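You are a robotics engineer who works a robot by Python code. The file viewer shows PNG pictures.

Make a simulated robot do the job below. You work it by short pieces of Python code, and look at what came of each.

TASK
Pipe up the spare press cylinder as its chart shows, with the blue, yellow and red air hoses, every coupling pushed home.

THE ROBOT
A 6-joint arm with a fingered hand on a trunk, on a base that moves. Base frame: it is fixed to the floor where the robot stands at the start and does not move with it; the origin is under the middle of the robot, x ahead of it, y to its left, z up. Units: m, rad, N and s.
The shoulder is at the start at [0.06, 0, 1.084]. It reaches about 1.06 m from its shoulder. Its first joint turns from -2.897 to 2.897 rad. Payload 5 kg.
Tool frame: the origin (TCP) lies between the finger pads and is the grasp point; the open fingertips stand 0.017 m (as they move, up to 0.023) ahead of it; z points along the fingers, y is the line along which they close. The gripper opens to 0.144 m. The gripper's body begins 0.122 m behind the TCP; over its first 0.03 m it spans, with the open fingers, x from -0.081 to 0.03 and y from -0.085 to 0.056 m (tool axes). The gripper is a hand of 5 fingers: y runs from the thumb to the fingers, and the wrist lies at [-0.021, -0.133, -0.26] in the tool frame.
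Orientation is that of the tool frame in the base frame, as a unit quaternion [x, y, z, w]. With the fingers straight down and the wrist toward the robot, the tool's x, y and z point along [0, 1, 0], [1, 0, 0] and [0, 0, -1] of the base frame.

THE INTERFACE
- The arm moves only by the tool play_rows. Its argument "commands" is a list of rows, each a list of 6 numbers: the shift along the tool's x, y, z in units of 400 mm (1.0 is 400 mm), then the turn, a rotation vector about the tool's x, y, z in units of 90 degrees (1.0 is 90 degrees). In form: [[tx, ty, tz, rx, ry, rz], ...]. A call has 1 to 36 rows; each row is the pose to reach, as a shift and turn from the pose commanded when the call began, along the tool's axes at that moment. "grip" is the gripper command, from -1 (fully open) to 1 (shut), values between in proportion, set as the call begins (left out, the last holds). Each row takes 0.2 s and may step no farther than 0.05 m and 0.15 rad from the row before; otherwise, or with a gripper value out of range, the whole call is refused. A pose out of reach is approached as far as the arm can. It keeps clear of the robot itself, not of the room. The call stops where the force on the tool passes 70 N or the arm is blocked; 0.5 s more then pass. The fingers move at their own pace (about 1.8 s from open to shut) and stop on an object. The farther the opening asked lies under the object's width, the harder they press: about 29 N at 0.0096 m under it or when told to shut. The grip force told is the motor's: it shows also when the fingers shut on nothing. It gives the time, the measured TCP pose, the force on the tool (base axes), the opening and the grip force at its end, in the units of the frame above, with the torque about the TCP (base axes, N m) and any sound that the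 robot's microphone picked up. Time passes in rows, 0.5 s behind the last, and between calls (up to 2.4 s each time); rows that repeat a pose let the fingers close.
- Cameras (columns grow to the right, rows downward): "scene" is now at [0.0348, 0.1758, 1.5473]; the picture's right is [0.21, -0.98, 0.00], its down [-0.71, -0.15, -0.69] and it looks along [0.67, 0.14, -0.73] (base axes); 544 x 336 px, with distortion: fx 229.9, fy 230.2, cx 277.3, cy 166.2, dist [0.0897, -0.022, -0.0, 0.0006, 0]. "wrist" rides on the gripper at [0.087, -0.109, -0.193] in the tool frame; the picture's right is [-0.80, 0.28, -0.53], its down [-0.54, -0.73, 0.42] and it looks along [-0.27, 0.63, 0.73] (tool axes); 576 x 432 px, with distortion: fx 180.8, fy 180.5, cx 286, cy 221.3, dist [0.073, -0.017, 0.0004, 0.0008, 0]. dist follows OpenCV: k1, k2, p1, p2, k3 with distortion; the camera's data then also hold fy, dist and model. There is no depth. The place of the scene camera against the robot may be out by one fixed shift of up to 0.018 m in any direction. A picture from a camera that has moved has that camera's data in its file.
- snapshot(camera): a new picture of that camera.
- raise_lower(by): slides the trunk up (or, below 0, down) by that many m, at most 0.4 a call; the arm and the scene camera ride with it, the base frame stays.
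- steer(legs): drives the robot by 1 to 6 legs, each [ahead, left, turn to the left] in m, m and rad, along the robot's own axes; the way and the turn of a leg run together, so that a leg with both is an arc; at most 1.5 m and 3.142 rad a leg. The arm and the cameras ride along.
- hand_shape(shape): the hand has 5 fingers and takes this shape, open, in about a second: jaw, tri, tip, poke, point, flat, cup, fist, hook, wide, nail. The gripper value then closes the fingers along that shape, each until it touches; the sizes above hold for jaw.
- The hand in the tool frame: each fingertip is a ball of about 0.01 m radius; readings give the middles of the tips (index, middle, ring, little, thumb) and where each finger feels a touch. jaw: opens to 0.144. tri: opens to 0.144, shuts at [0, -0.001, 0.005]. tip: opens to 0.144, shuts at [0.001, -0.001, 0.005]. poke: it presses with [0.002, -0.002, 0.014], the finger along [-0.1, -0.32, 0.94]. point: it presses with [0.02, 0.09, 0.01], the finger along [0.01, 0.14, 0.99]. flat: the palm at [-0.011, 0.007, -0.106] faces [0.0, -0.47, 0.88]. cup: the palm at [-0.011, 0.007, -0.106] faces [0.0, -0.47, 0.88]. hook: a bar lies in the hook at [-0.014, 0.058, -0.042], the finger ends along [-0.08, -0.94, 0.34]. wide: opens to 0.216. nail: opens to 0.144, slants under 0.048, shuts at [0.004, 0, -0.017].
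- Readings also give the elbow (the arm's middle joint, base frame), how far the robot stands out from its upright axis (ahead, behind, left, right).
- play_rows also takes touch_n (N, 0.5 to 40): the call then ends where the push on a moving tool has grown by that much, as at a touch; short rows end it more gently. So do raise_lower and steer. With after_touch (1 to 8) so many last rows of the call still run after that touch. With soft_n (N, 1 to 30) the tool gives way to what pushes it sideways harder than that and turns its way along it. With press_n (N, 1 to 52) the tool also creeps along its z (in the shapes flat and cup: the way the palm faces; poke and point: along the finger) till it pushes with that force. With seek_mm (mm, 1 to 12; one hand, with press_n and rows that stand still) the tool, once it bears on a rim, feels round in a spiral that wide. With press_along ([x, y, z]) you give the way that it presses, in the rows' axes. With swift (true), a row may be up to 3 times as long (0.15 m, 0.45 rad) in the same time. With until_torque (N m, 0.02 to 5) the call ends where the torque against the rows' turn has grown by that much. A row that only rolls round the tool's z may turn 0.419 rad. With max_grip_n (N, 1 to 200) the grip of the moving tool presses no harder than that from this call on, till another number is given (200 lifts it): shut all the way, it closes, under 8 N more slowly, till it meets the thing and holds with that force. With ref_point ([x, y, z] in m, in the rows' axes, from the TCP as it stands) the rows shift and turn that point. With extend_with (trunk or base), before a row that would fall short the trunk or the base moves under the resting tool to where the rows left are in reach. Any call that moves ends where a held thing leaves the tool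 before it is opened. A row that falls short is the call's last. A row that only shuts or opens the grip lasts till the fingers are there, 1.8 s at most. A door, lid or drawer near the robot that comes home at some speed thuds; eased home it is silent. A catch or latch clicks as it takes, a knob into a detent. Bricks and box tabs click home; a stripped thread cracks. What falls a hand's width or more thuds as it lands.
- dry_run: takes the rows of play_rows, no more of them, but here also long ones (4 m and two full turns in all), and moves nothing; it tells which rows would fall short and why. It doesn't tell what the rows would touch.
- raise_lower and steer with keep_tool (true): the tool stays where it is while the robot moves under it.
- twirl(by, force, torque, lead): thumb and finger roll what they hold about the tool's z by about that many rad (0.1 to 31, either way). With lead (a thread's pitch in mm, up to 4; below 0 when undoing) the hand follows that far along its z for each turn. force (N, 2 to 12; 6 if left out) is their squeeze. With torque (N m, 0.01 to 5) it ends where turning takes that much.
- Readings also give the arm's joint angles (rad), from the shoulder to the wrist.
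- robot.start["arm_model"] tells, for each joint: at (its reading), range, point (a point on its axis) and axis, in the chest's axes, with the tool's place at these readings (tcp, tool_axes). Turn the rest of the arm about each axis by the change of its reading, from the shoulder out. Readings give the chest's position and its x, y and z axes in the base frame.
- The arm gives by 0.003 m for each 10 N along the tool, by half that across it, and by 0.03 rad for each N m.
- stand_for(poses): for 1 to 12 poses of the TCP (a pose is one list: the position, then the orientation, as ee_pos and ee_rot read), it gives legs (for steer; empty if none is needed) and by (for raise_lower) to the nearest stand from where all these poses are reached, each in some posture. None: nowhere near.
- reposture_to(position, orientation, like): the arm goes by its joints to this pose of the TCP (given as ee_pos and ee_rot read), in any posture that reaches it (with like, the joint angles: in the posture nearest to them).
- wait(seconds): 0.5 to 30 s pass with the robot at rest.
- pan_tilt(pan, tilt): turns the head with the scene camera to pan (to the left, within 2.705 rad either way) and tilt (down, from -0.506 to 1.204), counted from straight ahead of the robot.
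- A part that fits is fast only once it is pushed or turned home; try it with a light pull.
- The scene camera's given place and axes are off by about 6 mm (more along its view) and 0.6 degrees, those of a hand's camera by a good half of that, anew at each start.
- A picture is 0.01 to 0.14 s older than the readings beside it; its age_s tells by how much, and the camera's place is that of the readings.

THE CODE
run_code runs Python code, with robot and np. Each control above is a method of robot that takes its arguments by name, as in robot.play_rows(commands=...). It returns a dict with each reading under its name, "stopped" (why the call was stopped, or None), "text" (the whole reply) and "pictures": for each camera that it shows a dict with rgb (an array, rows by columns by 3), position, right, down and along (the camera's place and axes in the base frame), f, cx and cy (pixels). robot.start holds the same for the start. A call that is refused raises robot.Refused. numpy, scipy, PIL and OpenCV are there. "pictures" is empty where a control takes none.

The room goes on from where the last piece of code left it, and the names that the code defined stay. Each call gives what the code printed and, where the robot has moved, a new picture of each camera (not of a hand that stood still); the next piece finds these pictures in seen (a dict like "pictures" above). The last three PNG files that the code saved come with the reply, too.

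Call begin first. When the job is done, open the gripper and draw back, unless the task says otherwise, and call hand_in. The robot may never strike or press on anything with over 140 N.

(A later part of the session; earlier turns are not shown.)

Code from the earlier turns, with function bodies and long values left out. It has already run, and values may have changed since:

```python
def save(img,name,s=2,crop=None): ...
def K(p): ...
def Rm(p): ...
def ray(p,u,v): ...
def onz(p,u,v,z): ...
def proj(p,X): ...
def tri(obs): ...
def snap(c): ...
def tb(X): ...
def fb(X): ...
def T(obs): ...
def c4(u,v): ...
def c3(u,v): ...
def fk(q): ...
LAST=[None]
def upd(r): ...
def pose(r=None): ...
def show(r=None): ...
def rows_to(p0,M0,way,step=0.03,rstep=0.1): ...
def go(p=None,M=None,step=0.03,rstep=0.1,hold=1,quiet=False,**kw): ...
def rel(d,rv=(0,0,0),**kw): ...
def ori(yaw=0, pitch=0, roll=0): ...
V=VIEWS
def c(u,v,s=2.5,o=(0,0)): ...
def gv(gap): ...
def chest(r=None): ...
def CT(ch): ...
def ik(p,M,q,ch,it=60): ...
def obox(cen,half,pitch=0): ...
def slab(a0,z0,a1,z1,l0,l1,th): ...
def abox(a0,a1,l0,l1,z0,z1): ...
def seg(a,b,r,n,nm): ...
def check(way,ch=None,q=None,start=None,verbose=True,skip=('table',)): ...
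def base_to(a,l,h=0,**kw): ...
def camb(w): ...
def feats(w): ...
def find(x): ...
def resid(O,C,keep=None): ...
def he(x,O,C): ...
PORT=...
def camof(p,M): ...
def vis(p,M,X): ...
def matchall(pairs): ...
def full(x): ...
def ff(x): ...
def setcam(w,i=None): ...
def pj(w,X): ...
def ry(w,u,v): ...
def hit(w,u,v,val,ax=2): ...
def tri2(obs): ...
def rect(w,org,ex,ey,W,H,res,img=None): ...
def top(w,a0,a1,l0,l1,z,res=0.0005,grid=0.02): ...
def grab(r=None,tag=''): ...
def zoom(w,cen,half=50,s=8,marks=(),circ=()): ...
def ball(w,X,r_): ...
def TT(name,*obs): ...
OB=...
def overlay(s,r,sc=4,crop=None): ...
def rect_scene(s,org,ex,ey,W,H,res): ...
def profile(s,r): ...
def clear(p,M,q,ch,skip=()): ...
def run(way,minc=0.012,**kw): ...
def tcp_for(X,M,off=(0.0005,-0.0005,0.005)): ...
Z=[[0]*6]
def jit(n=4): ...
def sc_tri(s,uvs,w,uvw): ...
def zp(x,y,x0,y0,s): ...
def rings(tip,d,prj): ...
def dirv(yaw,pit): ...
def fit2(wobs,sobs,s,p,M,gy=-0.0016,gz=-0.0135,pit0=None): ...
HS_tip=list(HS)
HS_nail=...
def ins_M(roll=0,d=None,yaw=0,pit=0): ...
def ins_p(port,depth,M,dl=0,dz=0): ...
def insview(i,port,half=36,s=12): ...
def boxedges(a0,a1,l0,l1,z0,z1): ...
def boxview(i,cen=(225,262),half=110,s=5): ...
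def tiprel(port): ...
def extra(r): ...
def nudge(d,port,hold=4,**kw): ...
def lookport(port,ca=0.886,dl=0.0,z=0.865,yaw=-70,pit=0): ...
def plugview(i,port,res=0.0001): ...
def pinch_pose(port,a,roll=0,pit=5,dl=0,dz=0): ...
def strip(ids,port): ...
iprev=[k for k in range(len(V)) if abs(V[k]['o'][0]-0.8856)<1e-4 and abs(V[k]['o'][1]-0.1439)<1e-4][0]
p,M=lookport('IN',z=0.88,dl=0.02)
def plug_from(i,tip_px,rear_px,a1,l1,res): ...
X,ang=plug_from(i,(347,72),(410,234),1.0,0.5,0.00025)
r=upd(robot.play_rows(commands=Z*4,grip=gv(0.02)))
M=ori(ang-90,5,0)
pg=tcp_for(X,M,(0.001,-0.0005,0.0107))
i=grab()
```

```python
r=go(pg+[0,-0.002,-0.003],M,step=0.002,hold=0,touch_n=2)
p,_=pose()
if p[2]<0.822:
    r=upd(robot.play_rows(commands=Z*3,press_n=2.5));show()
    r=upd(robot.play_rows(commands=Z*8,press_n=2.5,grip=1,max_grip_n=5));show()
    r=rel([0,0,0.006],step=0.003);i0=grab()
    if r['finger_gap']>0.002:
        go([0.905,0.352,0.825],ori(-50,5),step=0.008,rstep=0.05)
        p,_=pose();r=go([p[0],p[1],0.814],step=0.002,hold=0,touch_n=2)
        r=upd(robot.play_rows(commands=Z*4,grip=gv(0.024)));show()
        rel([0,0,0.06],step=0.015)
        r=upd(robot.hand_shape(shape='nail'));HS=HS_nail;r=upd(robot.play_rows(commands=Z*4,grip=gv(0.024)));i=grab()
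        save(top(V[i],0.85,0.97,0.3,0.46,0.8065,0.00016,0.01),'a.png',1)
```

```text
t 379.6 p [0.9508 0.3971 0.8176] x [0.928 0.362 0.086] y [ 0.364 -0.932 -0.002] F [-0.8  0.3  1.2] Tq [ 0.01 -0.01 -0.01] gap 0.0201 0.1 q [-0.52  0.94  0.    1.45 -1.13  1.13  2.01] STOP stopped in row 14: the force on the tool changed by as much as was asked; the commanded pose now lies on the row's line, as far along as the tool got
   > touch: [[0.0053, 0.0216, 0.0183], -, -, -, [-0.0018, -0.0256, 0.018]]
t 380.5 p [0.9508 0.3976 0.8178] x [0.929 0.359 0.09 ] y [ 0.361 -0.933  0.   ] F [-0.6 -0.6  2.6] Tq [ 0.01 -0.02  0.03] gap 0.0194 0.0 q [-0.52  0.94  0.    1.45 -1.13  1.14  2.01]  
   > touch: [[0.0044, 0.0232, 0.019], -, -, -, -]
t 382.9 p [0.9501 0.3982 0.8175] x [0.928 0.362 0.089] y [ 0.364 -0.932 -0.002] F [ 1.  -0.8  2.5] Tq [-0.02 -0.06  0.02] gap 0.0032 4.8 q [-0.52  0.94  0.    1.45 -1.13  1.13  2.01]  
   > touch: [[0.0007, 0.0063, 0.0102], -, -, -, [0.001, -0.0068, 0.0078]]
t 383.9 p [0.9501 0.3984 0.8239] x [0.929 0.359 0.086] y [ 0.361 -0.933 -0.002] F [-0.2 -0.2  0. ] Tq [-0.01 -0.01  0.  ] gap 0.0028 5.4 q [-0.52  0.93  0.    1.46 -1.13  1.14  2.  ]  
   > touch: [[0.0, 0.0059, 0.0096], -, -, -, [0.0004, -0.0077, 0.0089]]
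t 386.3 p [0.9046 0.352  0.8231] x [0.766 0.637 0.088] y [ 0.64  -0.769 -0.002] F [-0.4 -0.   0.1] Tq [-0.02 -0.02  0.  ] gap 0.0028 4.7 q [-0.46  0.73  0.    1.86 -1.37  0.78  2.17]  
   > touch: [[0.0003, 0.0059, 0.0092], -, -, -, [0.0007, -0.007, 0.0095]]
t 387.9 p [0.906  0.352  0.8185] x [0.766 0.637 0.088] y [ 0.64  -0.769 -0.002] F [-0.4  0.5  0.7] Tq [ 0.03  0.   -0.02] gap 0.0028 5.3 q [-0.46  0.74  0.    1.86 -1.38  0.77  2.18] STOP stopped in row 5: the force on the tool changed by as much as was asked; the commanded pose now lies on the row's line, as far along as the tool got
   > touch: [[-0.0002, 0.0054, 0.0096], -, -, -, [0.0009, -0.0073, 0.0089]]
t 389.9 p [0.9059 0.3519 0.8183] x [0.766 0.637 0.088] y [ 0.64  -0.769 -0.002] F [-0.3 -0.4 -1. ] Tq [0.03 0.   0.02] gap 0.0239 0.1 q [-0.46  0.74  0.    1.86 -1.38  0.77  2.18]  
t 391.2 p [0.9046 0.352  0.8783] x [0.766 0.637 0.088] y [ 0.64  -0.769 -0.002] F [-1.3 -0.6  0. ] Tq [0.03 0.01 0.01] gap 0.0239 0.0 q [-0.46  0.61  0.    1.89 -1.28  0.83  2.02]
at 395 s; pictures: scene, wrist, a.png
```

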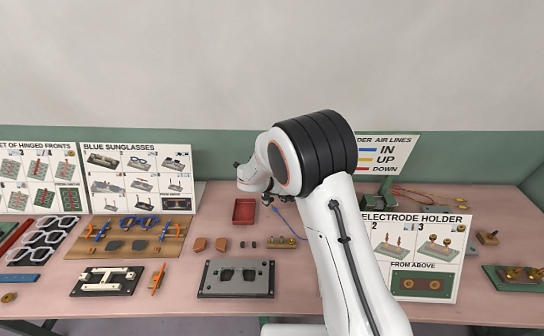

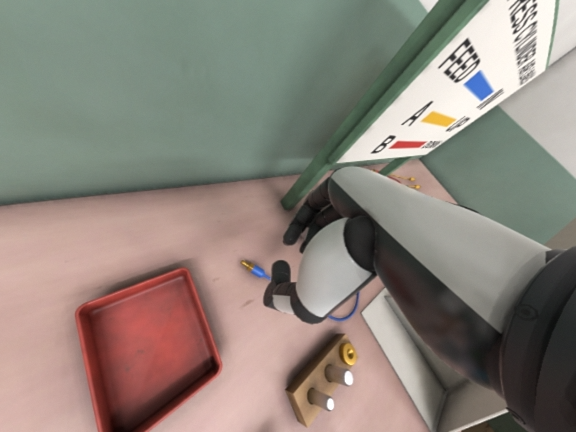

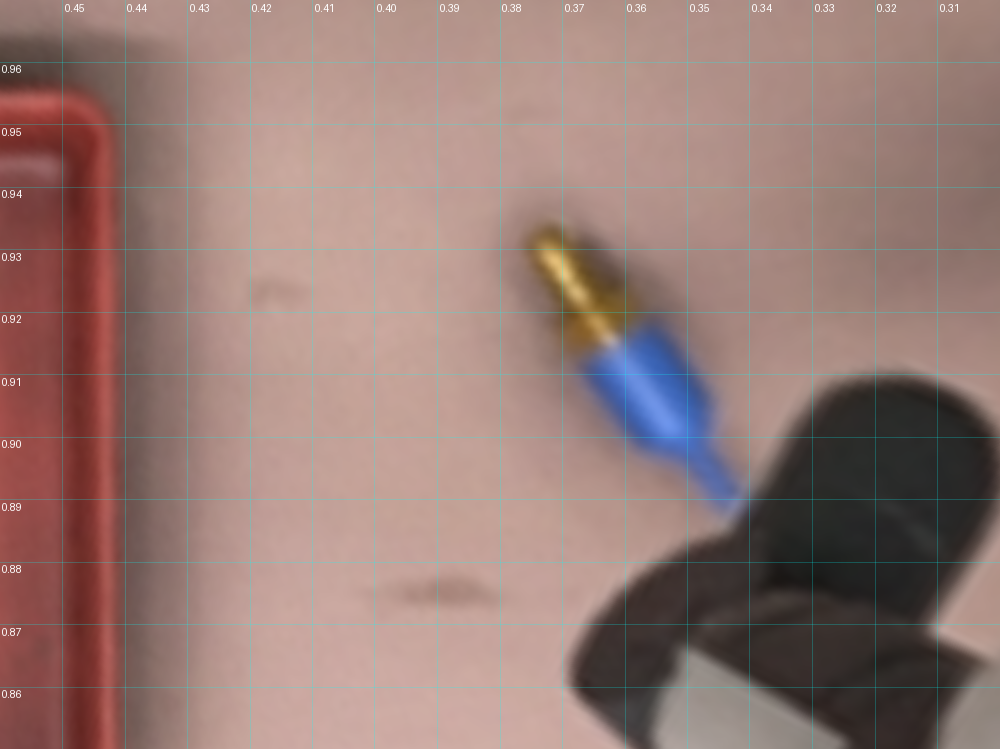

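```python
def nail_pick(X,yaw,pit=5.5,roll=-1.5,minc=0.004,g=10):
    M=ori(yaw,pit,roll);pg=np.array(X)-M@np.array([0.0040,-0.001,-0.013])
    _,res=check([(pg+[0,0,0.05],M),(pg,M)],verbose=False)
    if min(r_[1] for r_ in res)<minc: check([(pg+[0,0,0.05],M),(pg,M)]);raise RuntimeError('tight')
    go(pg+[0,0,0.05],M,step=0.015,rstep=0.08,quiet=True);go(pg+[0,0,0.016],M,step=0.01,hold=2,quiet=True)
    r=go(pg+[0,0,-0.004],M,step=0.002,hold=0,touch_n=2.2)
    if pose()[0][2]>pg[2]+0.0035: raise RuntimeError('early touch')
    r=upd(robot.play_rows(commands=Z*3,press_n=3));i0=grab()
    r=upd(robot.play_rows(commands=Z*8,press_n=3,grip=1,max_grip_n=5));show();i1=grab()
    r=upd(robot.play_rows(commands=Z*3,press_n=2,grip=1,max_grip_n=g));i2=grab()
    r=rel([0,0,0.012],step=0.003);i3=grab()
    save(np.hstack([zoom(V[i],(278,253),22,9) for i in (i0,i1,i2,i3)]),'a.png',1);return i3
X,ang=plug_from(i,(540,228),(692,452),0.97,0.46,0.00016)
i=nail_pick(X,ang-90)
```

```text
len 0.043312446248162974 grip at [0.9077 0.3561] ang 34.159694545669375
t 400.2 p [0.9059 0.3545 0.7936] x [0.821 0.563 0.092] y [ 0.563 -0.826  0.026] F [ 0.9 -0.9  0.3] Tq [ 0.   -0.04  0.05] gap 0.0251 0.0 q [-0.49  0.82  0.    1.8  -1.38  0.85  2.26] STOP stopped in row 11: the force on the tool changed by as much as was asked; the commanded pose now lies on the row's line, as far along as the tool got
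t 403.3 p [0.905  0.3541 0.7922] x [0.821 0.563 0.095] y [ 0.563 -0.826  0.026] F [-2.1 -0.2  4. ] Tq [ 0.02 -0.02  0.03] gap 0.0093 5.5 q [-0.49  0.83  0.    1.8  -1.39  0.85  2.26]  
   > touch: [[0.0048, 0.006, -0.0123], -, -, -, [0.0016, -0.0077, -0.0138]]
t 405.5 p [0.9062 0.3535 0.8037] x [0.821 0.563 0.092] y [ 0.563 -0.826  0.026] F [-0.6  0.1 -0.8] Tq [0.01 0.   0.02] gap 0.0065 10.0 q [-0.49  0.8   0.    1.8  -1.37  0.86  2.24]  
   > touch: [[0.004, 0.0051, -0.0139], -, -, -, [0.0025, -0.0079, -0.0154]]
at 406 s; pictures: scene, wrist, a.png
```

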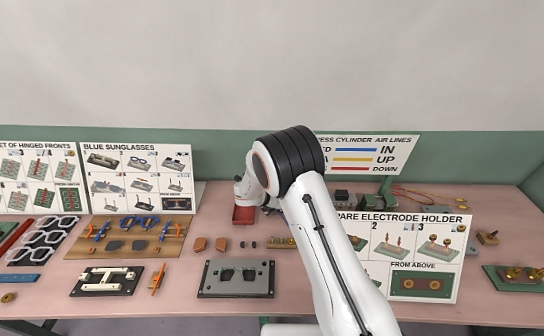

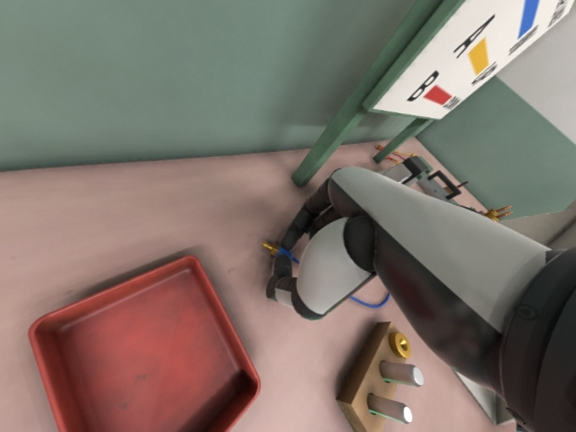

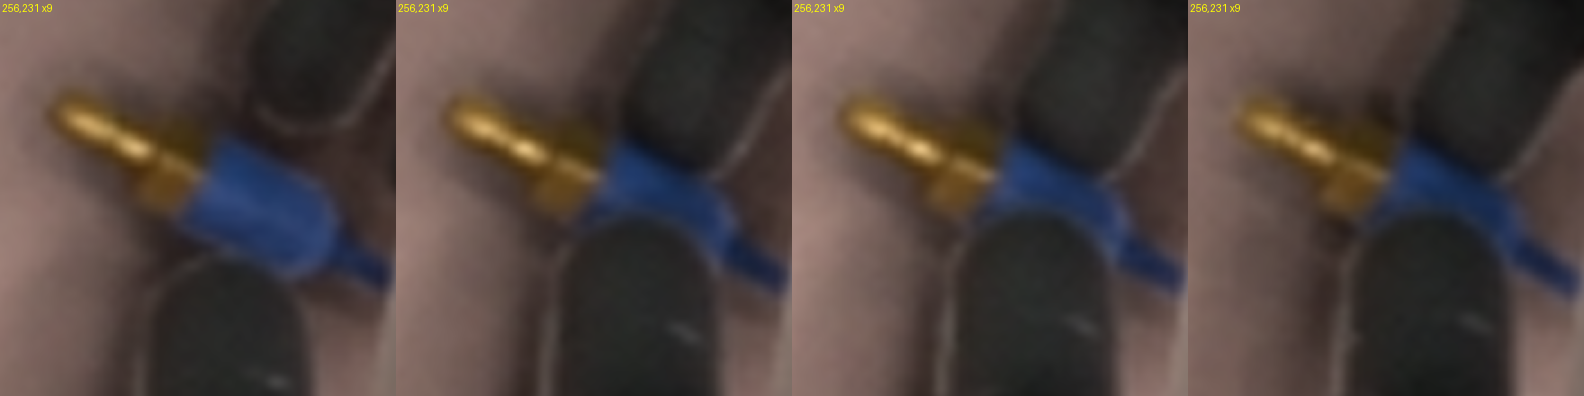

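```python
TIP=np.array([0.035,-0.002,-0.011]);DIR=dirv(np.radians(-1),np.radians(5.4));Mi=ins_M(0)
p,M=pose()
run([([0.895,0.345,0.87],M),([0.855,0.28,0.89],Mi),(ins_p('FEED',-0.012,Mi)+[0,0.02,0.025],Mi),(ins_p('FEED',-0.012,Mi),Mi)],step=0.008,rstep=0.05,hold=2);i=grab()
save(insview(i,'FEED',30),'a.png',1);save(V[i],'b.png',2.5)
```

```text
NOT RUN
[0.895 0.345 0.87 ] err 0.000 q [-0.49  0.64  0.    1.88 -1.3   0.9   2.1 ] min|q6| 0.87 worst [(0.047, 'tray', 'thumb'), (0.053, 'reg', 'index1')] end [(0.054, 'gauge', 'index1'), (0.06, 'reg', 'index1')]
[0.855 0.28  0.89 ] err 0.000 q [-0.42  0.63  0.    1.82 -1.07  1.25  2.18] min|q6| 0.96 worst [(0.01, 'gauge', 'index1'), (0.028, 'reg', 'index')] end [(0.032, 'reg', 'index'), (0.034, 'gauge', 'index1')]
[0.8446 0.2259 0.8622] err 0.000 q [-0.33  0.63  0.    1.91 -1.11  1.12  2.26] min|q6| 1.12 worst [(0.03, 'reg', 'index'), (0.036, 'gauge', 'index1')] end [(0.032, 'reg', 'index'), (0.042, 'valve', 'index')]
[0.8446 0.2059 0.8372] err 0.000 q [-0.29  0.67  0.    1.92 -1.14  1.05  2.31] min|q6| 1.05 worst [(0.03, 'valve', 'index1'), (0.033, 'reg', 'index')] end [(0.03, 'valve', 'index1'), (0.033, 'reg', 'index')]
Traceback (most recent call last):
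  File "code54", line 4, in <module>
    run([([0.895,0.345,0.87],M),([0.855,0.28,0.89],Mi),(ins_p('FEED',-0.012,Mi)+[0,0.02,0.025],Mi),(ins_p('FEED',-0.012,Mi),Mi)],step=0.008,rstep=0.05,hold=2);i=grab()
    ~~~^^^^^^^^^^^^^^^^^^^^^^^^^^^^^^^^^^^^^^^^^^^^^^^^^^^^^^^^^^^^^^^^^^^^^^^^^^^^^^^^^^^^^^^^^^^^^^^^^^^^^^^^^^^^^^^^^^^^^^^^^^^^^^^^^^^^^^^^^^^^^^^^^^^^^^^
  File "code23", line 19, in run
    print('NOT RUN');check(way);raise RuntimeError('plan')
                                ^^^^^^^^^^^^^^^^^^^^^^^^^^
RuntimeError: plan
at 406 s; pictures: none, as the robot has not moved
```

```python
run([([0.895,0.345,0.87],M),([0.855,0.33,0.89],Mi),([0.848,0.28,0.89],Mi),(ins_p('FEED',-0.012,Mi)+[0,0.02,0.025],Mi),(ins_p('FEED',-0.012,Mi),Mi)],step=0.008,rstep=0.05,hold=2);i=grab()
save(insview(i,'FEED',30),'a.png',1);save(V[i],'b.png',2.5)
```

```text
t 416.2 p [0.8426 0.206  0.837 ] x [ 0.995 -0.022  0.096] y [-0.022 -1.    -0.005] F [-0.5  0.3 -0.1] Tq [ 0.01 -0.03 -0.01] gap 0.0064 9.9 q [-0.29  0.66  0.    1.94 -1.14  1.05  2.32]  
   > touch: [[0.0044, 0.0049, -0.0142], -, -, -, [0.0036, -0.0084, -0.0154]]
at 416 s; pictures: scene, wrist, a.png, b.png
```

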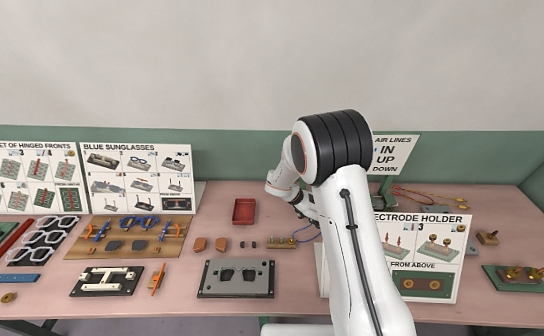

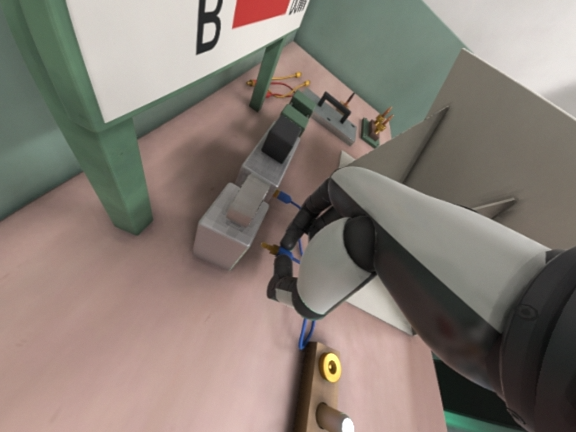

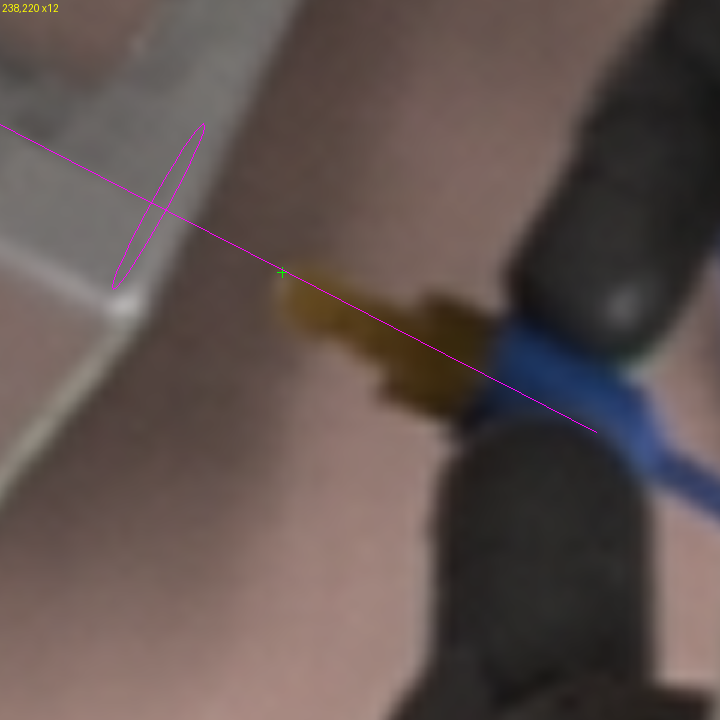

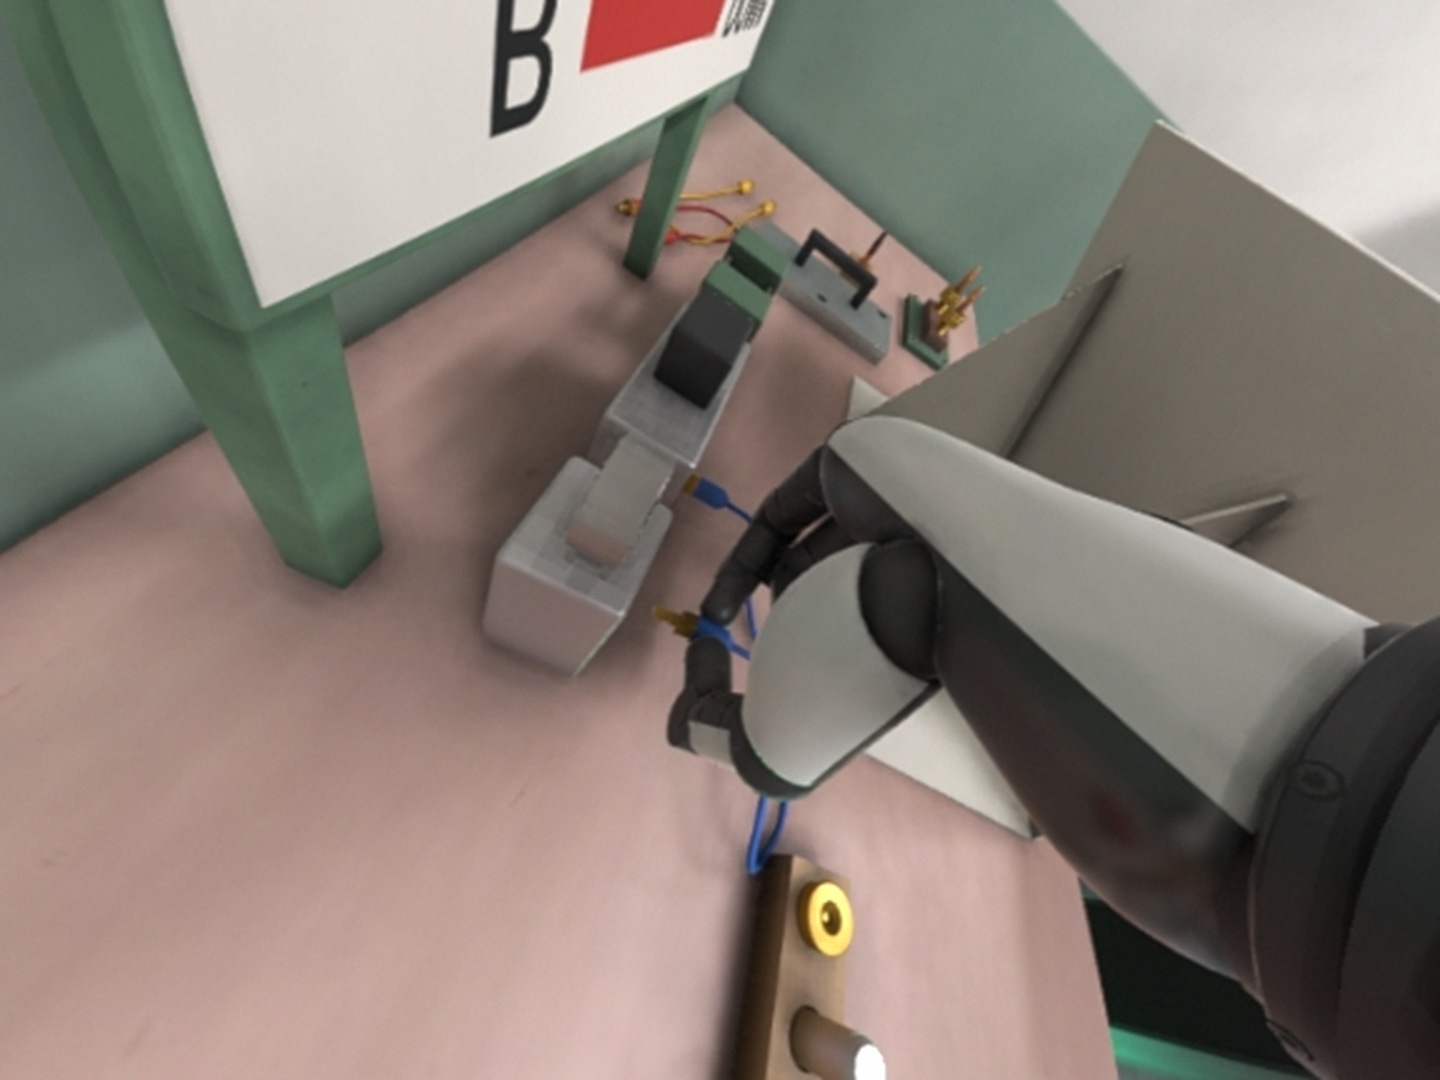

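```python
def refit(ball_px,bnd_px,pit0=5.4,org=(238,220,12),frac=0.7):
    global TIP,DIR
    t,d,_=fit2([(0.003,zp(*ball_px,*org),3),(0.0217,zp(*bnd_px,*org),2)],[],None,None,None,pit0=pit0)
    TIP=t+d*0.0003;DIR=dirv(np.arctan2(d[1],d[0])*frac,np.arcsin(d[2]))
def feed(port,fmax=12,n=16,step=0.0015):
    for k in range(n):
        f=nudge([step,0,0]+feed.c,port,hold=3)
        feed.c=np.array([0,*np.clip(np.where(np.abs(f[1:])>0.8,f[1:],0)*0.0003,-0.0008,0.0008)])
        if any('snap' in e for e in extra(LAST[0])): print('SNAP');return True
        if -f[0]>fmax or (tiprel(port)[0]<0.002 and np.linalg.norm(f)>4.5): return False
    return False
feed.c=np.zeros(3)
refit((313,298),(487,372))
Mi=ins_M(0)
go(ins_p('FEED',-0.005,Mi,dz=0.0005),Mi,step=0.003,rstep=0.02,hold=3);print(tiprel('FEED'));i0=grab()
e=tiprel('FEED');feed.c=np.array([0,-e[1],0.0007-e[2]])*0.7
feed('FEED',fmax=7,n=9);i1=grab()
save(np.hstack([insview(i0,'FEED',30),insview(i1,'FEED',30)]),'a.png',1)
```

```text
tip [ 0.034  -0.003  -0.0113] yaw,pitch [-3.5  5.5] shift [0. 0.] res [ 0.5 -0.  -1.1  0.7  0.6 -0.6  0.   0.   0.1]
t 417.8 p [0.856  0.205  0.8377] x [ 0.995 -0.038  0.091] y [-0.039 -0.999  0.007] F [ 0.4 -1.3  0.1] Tq [-0.01  0.03 -0.01] gap 0.0064 10.5 q [-0.29  0.69  0.    1.88 -1.14  1.09  2.29]  
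   > touch: [[0.0041, 0.0053, -0.0143], -, -, -, [0.0034, -0.0087, -0.0149]]
[-0.0012 -0.0005  0.0005]
d [1.5    0.3296 0.1182] tip [0.  1.  1.7] F [0.3 0.  0.2] Tq [0.   0.   0.01] gap 0.0064 10.2 [[3, 4, -13], None, None, None, [3, -8, -15]] []
d [1.5 0.  0. ] tip [1.9 1.2 1.2] F [ 0.1  0.1 -0.4] Tq [ 0.   -0.01  0.02] gap 0.0064 10.2 [[4, 5, -14], None, None, None, [3, -8, -15]] []
d [1.5 0.  0. ] tip [1.5 2.3 1.5] F [-0.4 -0.   0. ] Tq [-0.01  0.01 -0.01] gap 0.0065 9.8 [[4, 4, -14], None, None, None, [4, -8, -15]] []
d [1.5 0.  0. ] tip [3.1 1.2 0.8] F [-1.2  0.  -0.2] Tq [ 0.01 -0.02  0.01] gap 0.0067 10.3 [[4, 4, -14], None, None, None, [2, -7, -16]] []
d [1.5 0.  0. ] tip [3.3 2.2 1. ] F [-2.3 -0.6 -0.1] Tq [-0.01 -0.04 -0.04] gap 0.0067 10.2 [[4, 5, -14], None, None, None, [3, -8, -15]] []
d [1.5 0.  0. ] tip [ 5.8  0.9 -0.3] F [-4.9 -0.3  0.4] Tq [ 0.   -0.08  0.01] gap 0.0067 10.4 [[4, 5, -14], None, None, None, [3, -8, -15]] []
d [1.5 0.  0. ] tip [ 6.2  1.2 -0.1] F [-5.4 -0.8  0.6] Tq [ 0.   -0.1  -0.04] gap 0.0067 10.1 [[4, 6, -14], None, None, None, [3, -7, -14]] []
d [1.5 0.  0. ] tip [8.  1.1 2.4] F [-4.  -0.5  0.2] Tq [-0.02 -0.04  0.  ] gap 0.0067 9.9 [[4, 4, -15], None, None, None, [4, -8, -14]] []
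d [1.5 0.  0. ] tip [8.9 1.7 1.2] F [-5.1 -0.2  0.3] Tq [ 0.   -0.06 -0.02] gap 0.0067 9.9 [[5, 5, -14], None, None, None, [4, -7, -15]] []
at 428 s; pictures: scene, wrist, a.png
```

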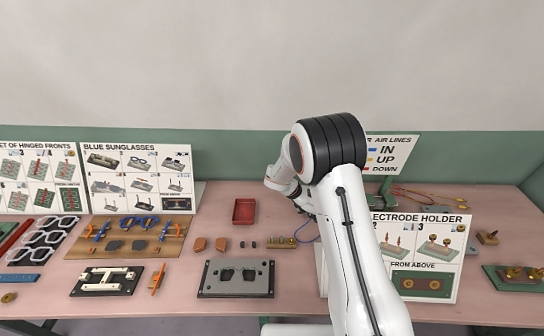

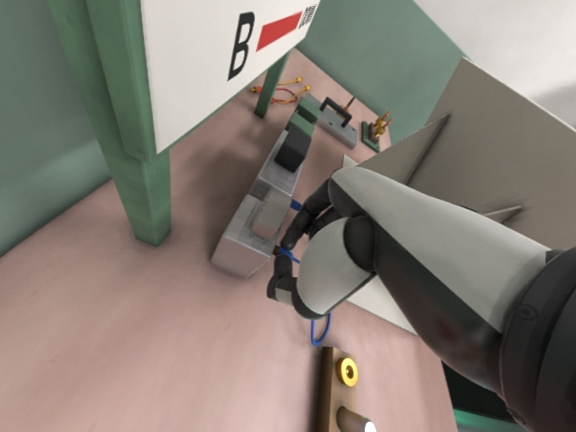

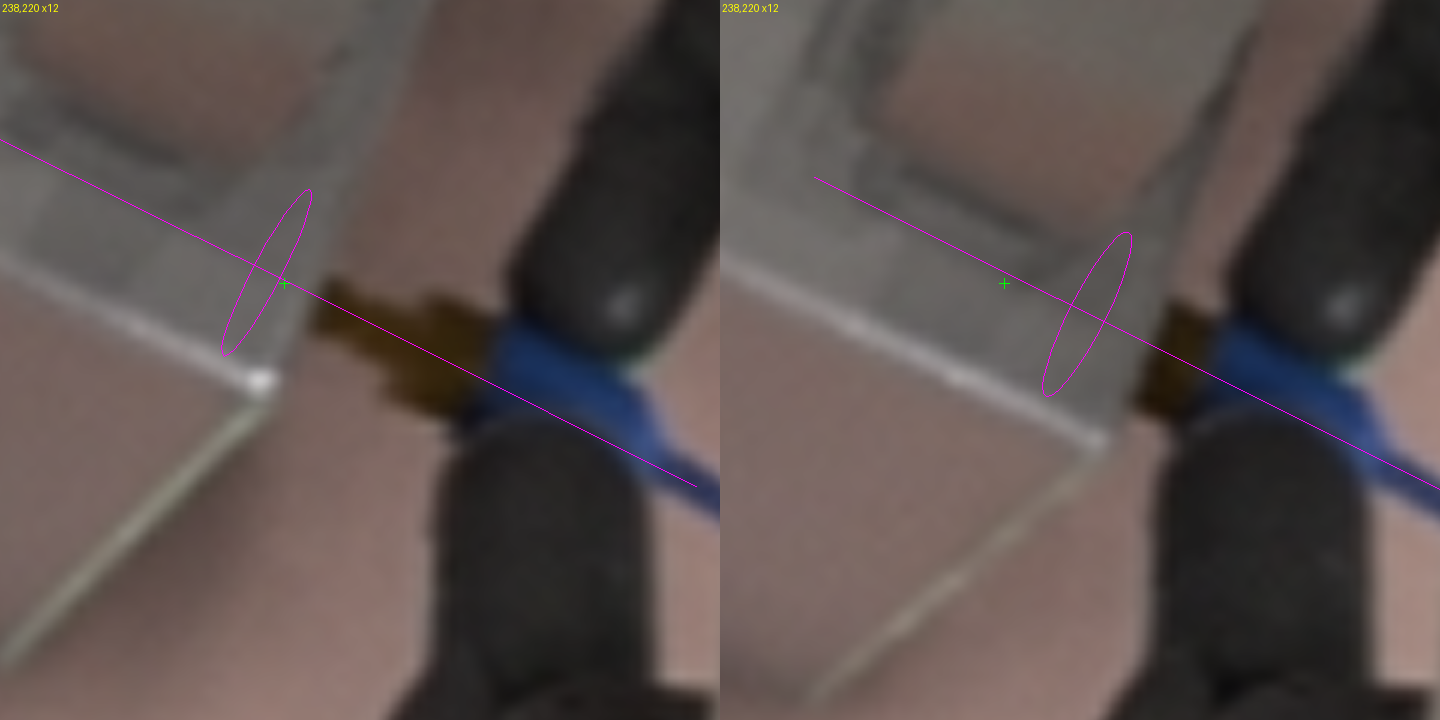

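```python
nudge([0,0,0],'FEED',grip=1,max_grip_n=16)
ok=feed('FEED',fmax=14,n=10);i1=grab()
save(insview(i1,'FEED',30),'a.png',1)
```

```text
d [0 0 0] tip [9.2 1.7 1.3] F [-4.8 -0.6  0.3] Tq [ 0.02 -0.06 -0.02] gap 0.0056 15.9 [[4, 7, -14], None, None, None, [3, -6, -15]] []
d [1.5 0.  0. ] tip [8.9 1.1 1.1] F [-6.  -0.6  0.5] Tq [-0.03 -0.09 -0.04] gap 0.0055 15.9 [[4, 6, -14], None, None, None, [2, -7, -15]] []
d [1.5 0.  0. ] tip [10.1  0.1  1.9] F [-8.  -0.9  0.2] Tq [ 0.02 -0.09 -0.04] gap 0.0055 16.6 [[4, 6, -14], None, None, None, [2, -7, -15]] []
d [ 1.5    -0.2836  0.    ] tip [9.7 1.1 1.9] F [-10.4  -0.8  -0.1] Tq [ 0.01 -0.16 -0.05] gap 0.0055 15.7 [[4, 6, -14], None, None, None, [1, -8, -15]] []
d [1.5 0.  0. ] tip [10.   0.8  1.5] F [-11.5  -0.5   0.8] Tq [ 0.01 -0.16 -0.02] gap 0.0054 15.8 [[4, 5, -14], None, None, None, [1, -7, -16]] []
d [1.5 0.  0. ] tip [12.8  0.1  1.9] F [-14.5   0.3   1. ] Tq [ 0.   -0.23  0.  ] gap 0.0053 15.9 [[4, 6, -14], None, None, None, [2, -7, -15]] []
at 435 s; pictures: scene, wrist, a.png
```

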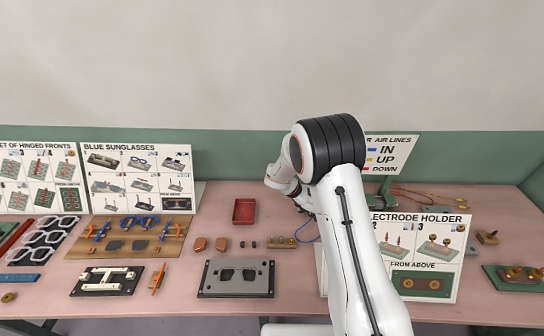

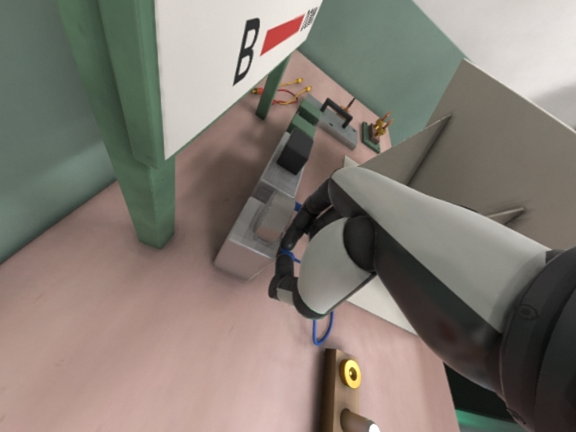

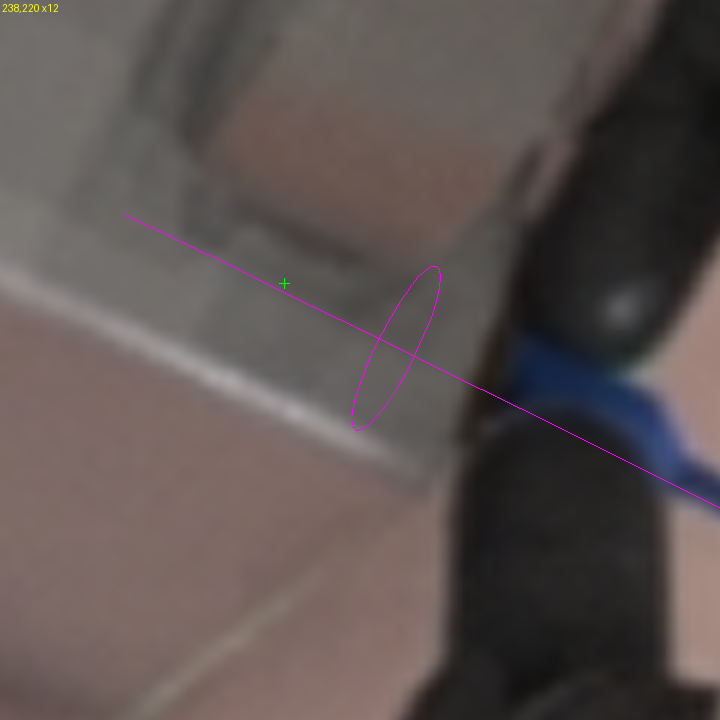

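```python
nudge([0,0,0],'FEED',grip=1,max_grip_n=20)
ok=feed('FEED',fmax=20,n=6,step=0.0012);i1=grab()
save(insview(i1,'FEED',30),'a.png',1)
```

```text
d [0 0 0] tip [13.2  0.3  2.1] F [-14.3   0.4   1.4] Tq [-0.05 -0.21  0.02] gap 0.0048 19.8 [[5, 4, -15], None, None, None, [1, -8, -14]] []
d [1.2   0.    0.297] tip [13.   0.2  0.9] F [-15.9   0.3   2. ] Tq [-0.   -0.28  0.01] gap 0.0048 19.8 [[4, 5, -14], None, None, None, [2, -6, -15]] []
d [1.2   0.    0.615] tip [15.3  0.5  1.7] F [-12.9   1.   -0. ] Tq [ 0.02 -0.17  0.01] gap 0.0052 20.0 [[5, 6, -14], None, None, None, [3, -7, -14]] ['heard: snap']
SNAP
at 438 s; pictures: scene, wrist, a.png
```

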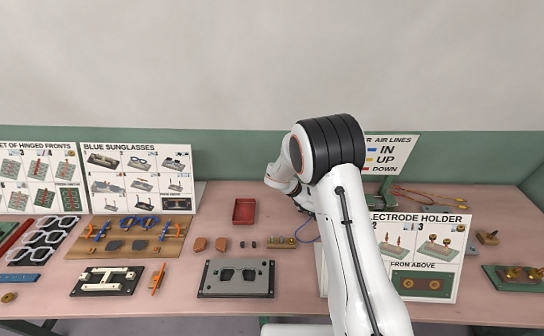

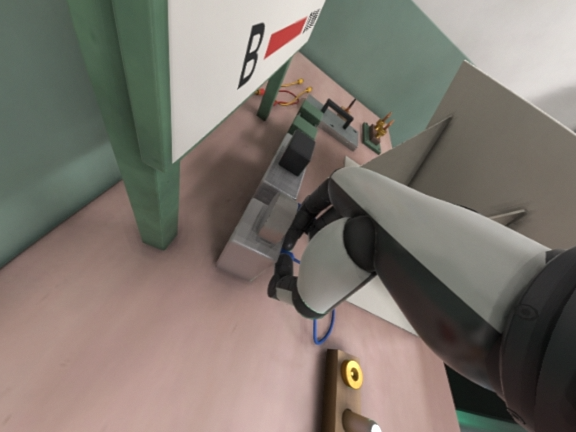

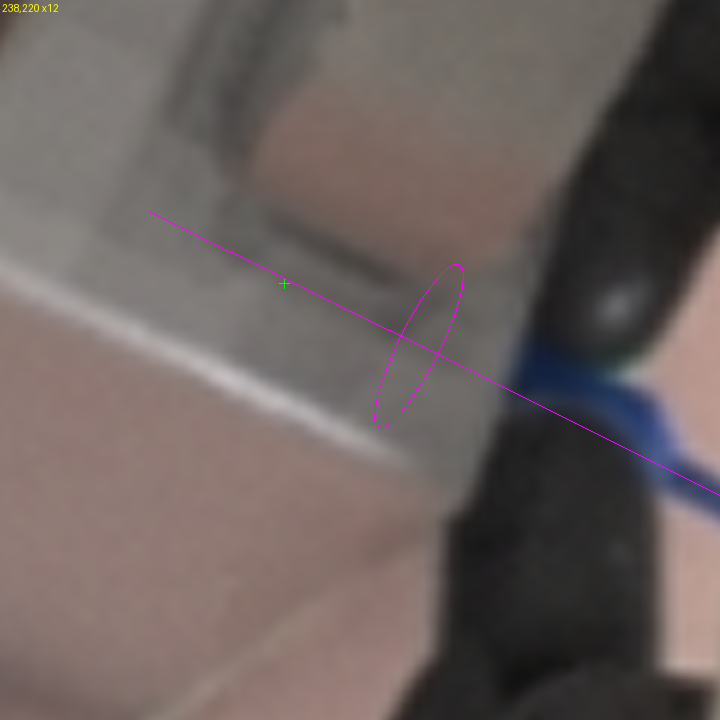

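```python
def release(port,gap=0.022):
    f=nudge([0.001,0,0],port,hold=3)
    for k in range(8):
        f=nudge([-min(0.004,max(0.001,-f[0]*0.0004)),0,0],port,hold=3,grip=1,max_grip_n=12)
        if f[0]>-3: break
    r=upd(robot.play_rows(commands=Z*4,grip=gv(gap)));show()
release('FEED')
rel([-0.008,0,0.0],step=0.004);rel([-0.008,0,0.045],step=0.008)
p,M=lookport('FEED',z=0.91,dl=0.02)
run([(p+[0,0.03,0.01],ori(-80)),(p,M)],step=0.01,hold=3);i=grab();print(V[i]['o'])
save(np.hstack([plugview(i,'FEED'),plugview(i,'IN')]),'a.png',1.5)
```

```text
d [1. 0. 0.] tip [15.9  0.5  1.7] F [-12.8   0.8  -0.6] Tq [-0.03 -0.18  0.02] gap 0.0052 19.8 [[5, 5, -14], None, None, None, [2, -8, -14]] []
d [-4.  0.  0.] tip [17.2  1.1  1.1] F [-5.5  1.3 -0.4] Tq [-0.01 -0.08  0.08] gap 0.0048 11.9 [[4, 5, -13], None, None, None, [5, -7, -13]] []
d [-2.1845  0.      0.    ] tip [16.3  0.7  3.4] F [-1.4  0.9  0.1] Tq [-0.01 -0.04  0.07] gap 0.0049 12.1 [[4, 6, -14], None, None, None, [4, -7, -15]] []
t 443.5 p [0.8735 0.2058 0.8406] x [ 0.995 -0.037  0.093] y [-0.037 -0.999  0.008] F [ 0.2 -0.8  0.6] Tq [-0.01 -0.01 -0.02] gap 0.0215 0.0 q [-0.28  0.72  0.    1.83 -1.13  1.11  2.25]  
t 444.2 p [0.8659 0.2063 0.8394] x [ 0.995 -0.038  0.094] y [-0.039 -0.999  0.006] F [-0.1  0.1 -0.1] Tq [-0.01  0.01  0.04] gap 0.0215 0.1 q [-0.29  0.7   0.    1.85 -1.13  1.1   2.27]  
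t 445.8 p [0.8565 0.206  0.8847] x [ 0.995 -0.037  0.091] y [-0.037 -0.999  0.007] F [0.1 0.9 0. ] Tq [ 0.01 -0.04 -0.01] gap 0.0215 0.0 q [-0.29  0.6   0.    1.9  -1.12  1.16  2.19]  
t 449.8 p [0.8463 0.0984 0.9113] x [ 0.94   0.341 -0.006] y [ 0.341 -0.94   0.001] F [ 0.2 -0.1 -0.5] Tq [0.01 0.   0.01] gap 0.0215 0.0 q [-0.04  0.42  0.    2.09 -1.27  0.85  1.9 ]  
[0.8879 0.2293 1.1046]
at 450 s; pictures: scene, wrist, a.png
```

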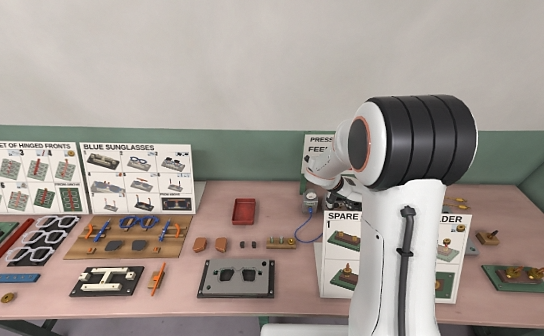

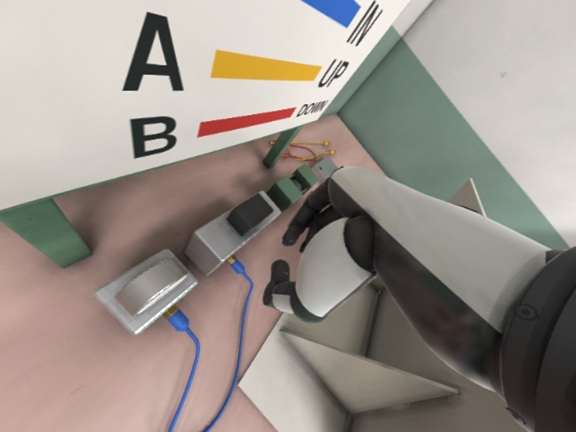

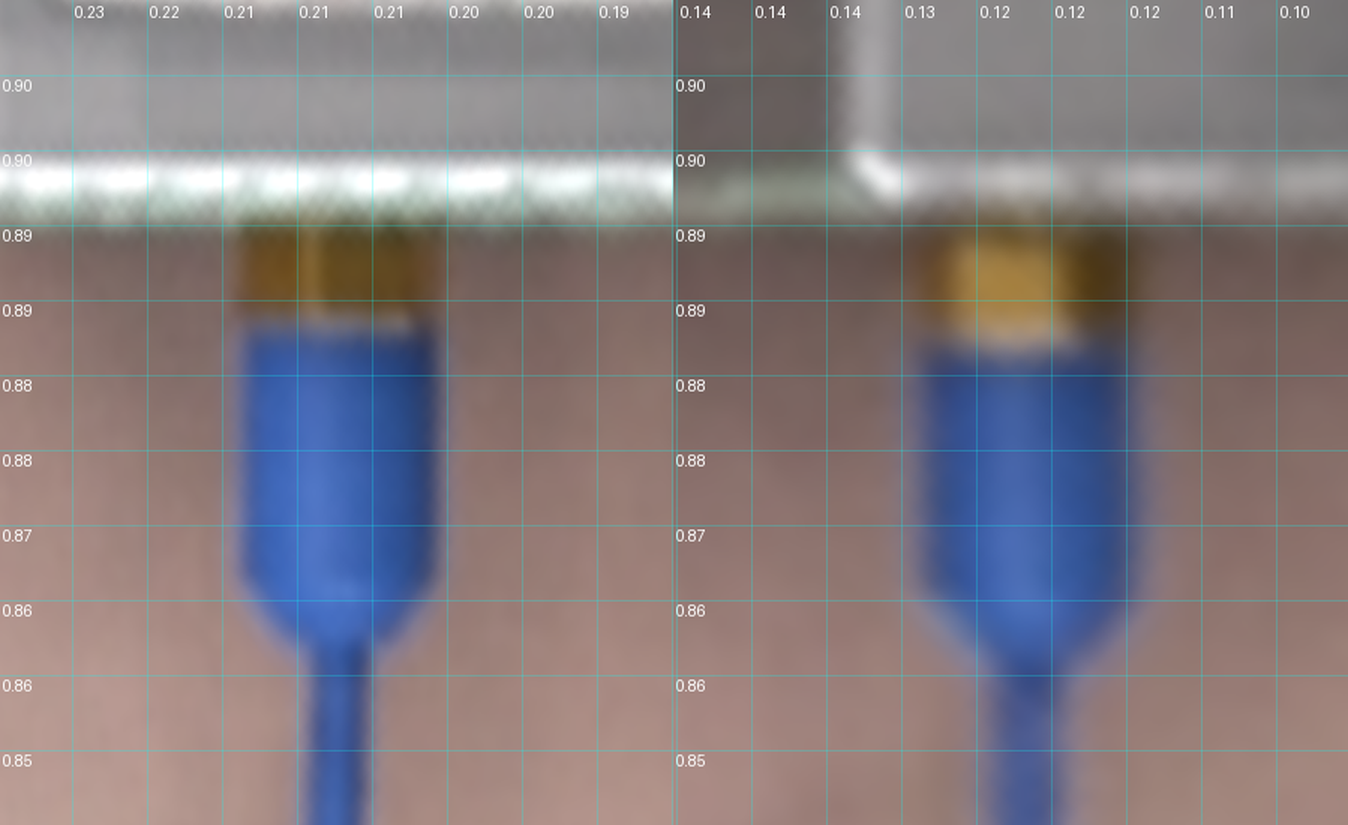

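```python
def regrip_push(port,roll=0,a=0.869,fmax=20,g=20,pit=5.5):
    global TIP
    p,M=pinch_pose(port,a,roll,pit,dz=0.001)
    run([(p+[-0.015,0,0.04],M),(p+[-0.015,0,0.0],M)],step=0.008,hold=2,minc=0.004)
    go(p,M,step=0.003,hold=3);p1,M1=pose()
    TIP=M1.T@(PORT[port]+[0.0135,0,0]-p1);ia=grab()
    r=upd(robot.play_rows(commands=Z*6,grip=1,max_grip_n=8))
    f=nudge([0,0,0],port)
    for k in range(3):
        if np.abs(f[1:]).max()<1.2: break
        f=nudge([0,*np.clip(f[1:]*0.0004,-0.0012,0.0012)],port)
    nudge([0,0,0],port,grip=1,max_grip_n=g);feed.c=np.zeros(3)
    feed(port,fmax=fmax,n=14,step=0.0015);ib=grab()
    save(np.hstack([insview(ia,port,30),insview(ib,port,30)]),'b.png',1)
regrip_push('IN')
```

```text
t 454.3 p [0.8527 0.1217 0.8341] x [ 0.996 -0.005  0.091] y [-0.005 -1.    -0.   ] F [-0.6 -0.7 -0.2] Tq [-0.03 -0.03 -0.01] gap 0.0215 0.0 q [-0.12  0.65  0.    1.97 -1.24  0.95  2.29]  
t 456.0 p [0.8654 0.121  0.8364] x [0.995 0.006 0.099] y [ 0.006 -1.     0.001] F [-0.8 -0.6  0.1] Tq [ 0.03 -0.03  0.  ] gap 0.0215 0.1 q [-0.12  0.67  0.    1.94 -1.24  0.95  2.28]  
d [0 0 0] tip [13.7 -0.8 -0.1] F [-2.4  0.3  0.3] Tq [ 0.01 -0.05 -0.01] gap 0.0066 7.8 [[5, 6, -15], None, None, None, [2, -8, -16]] []
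d [0 0 0] tip [13.2 -1.4 -0.7] F [-3.4 -0.4  0. ] Tq [ 0.03 -0.03 -0.12] gap 0.0061 20.3 [[7, 6, -15], None, None, None, [4, -8, -16]] []
d [1.5 0.  0. ] tip [13.5 -1.4 -1. ] F [-6.8 -1.3  0.3] Tq [ 0.02 -0.1  -0.12] gap 0.0061 20.0 [[7, 5, -16], None, None, None, [4, -8, -16]] []
d [ 1.5    -0.3878  0.    ] tip [13.8 -0.3 -1.1] F [-6.6  0.4  0.7] Tq [-0.01 -0.1   0.03] gap 0.0055 20.1 [[4, 6, -15], None, None, None, [3, -8, -16]] []
d [1.5 0.  0. ] tip [14.3 -0.3 -1. ] F [-9.7  0.3  0.6] Tq [ 0.02 -0.18 -0.01] gap 0.0054 20.1 [[4, 5, -16], None, None, None, [2, -8, -16]] []
d [1.5 0.  0. ] tip [14.9 -1.2 -1.1] F [-12.1   0.1   0.9] Tq [ 0.02 -0.18 -0.03] gap 0.0054 20.4 [[4, 5, -15], None, None, None, [2, -8, -16]] []
d [1.5  0.   0.27] tip [16.7 -0.7  0.1] F [-13.6   0.6   0.4] Tq [ 0.   -0.2  -0.01] gap 0.0052 20.2 [[4, 5, -15], None, None, None, [2, -8, -16]] []
d [1.5 0.  0. ] tip [16.7 -0.7  0. ] F [-15.3   0.5   1.5] Tq [-0.   -0.28  0.  ] gap 0.0054 20.2 [[3, 5, -15], None, None, None, [2, -8, -16]] []
d [1.5  0.   0.45] tip [16.9 -1.1  0.2] F [-17.6   2.5   0.4] Tq [-0.03 -0.32  0.04] gap 0.0055 20.2 [[4, 5, -14], None, None, None, [2, -8, -16]] []
d [1.5    0.7648 0.    ] tip [17.3 -0.3 -0.2] F [-18.   -0.8   0.6] Tq [ 0.02 -0.27 -0.08] gap 0.0056 20.3 [[4, 5, -15], None, None, None, [2, -8, -16]] []
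d [ 1.5    -0.2534  0.    ] tip [19.1  0.2 -0.3] F [-19.3   0.5   0.6] Tq [-0.03 -0.32 -0.03] gap 0.0056 19.8 [[4, 5, -14], None, None, None, [0, -8, -16]] []
d [1.5 0.  0. ] tip [19.6  0.4 -0.3] F [-21.   -1.5   1.1] Tq [-0.01 -0.34 -0.04] gap 0.0056 19.9 [[5, 5, -15], None, None, None, [1, -8, -17]] []
at 471 s; pictures: scene, wrist, b.png
```

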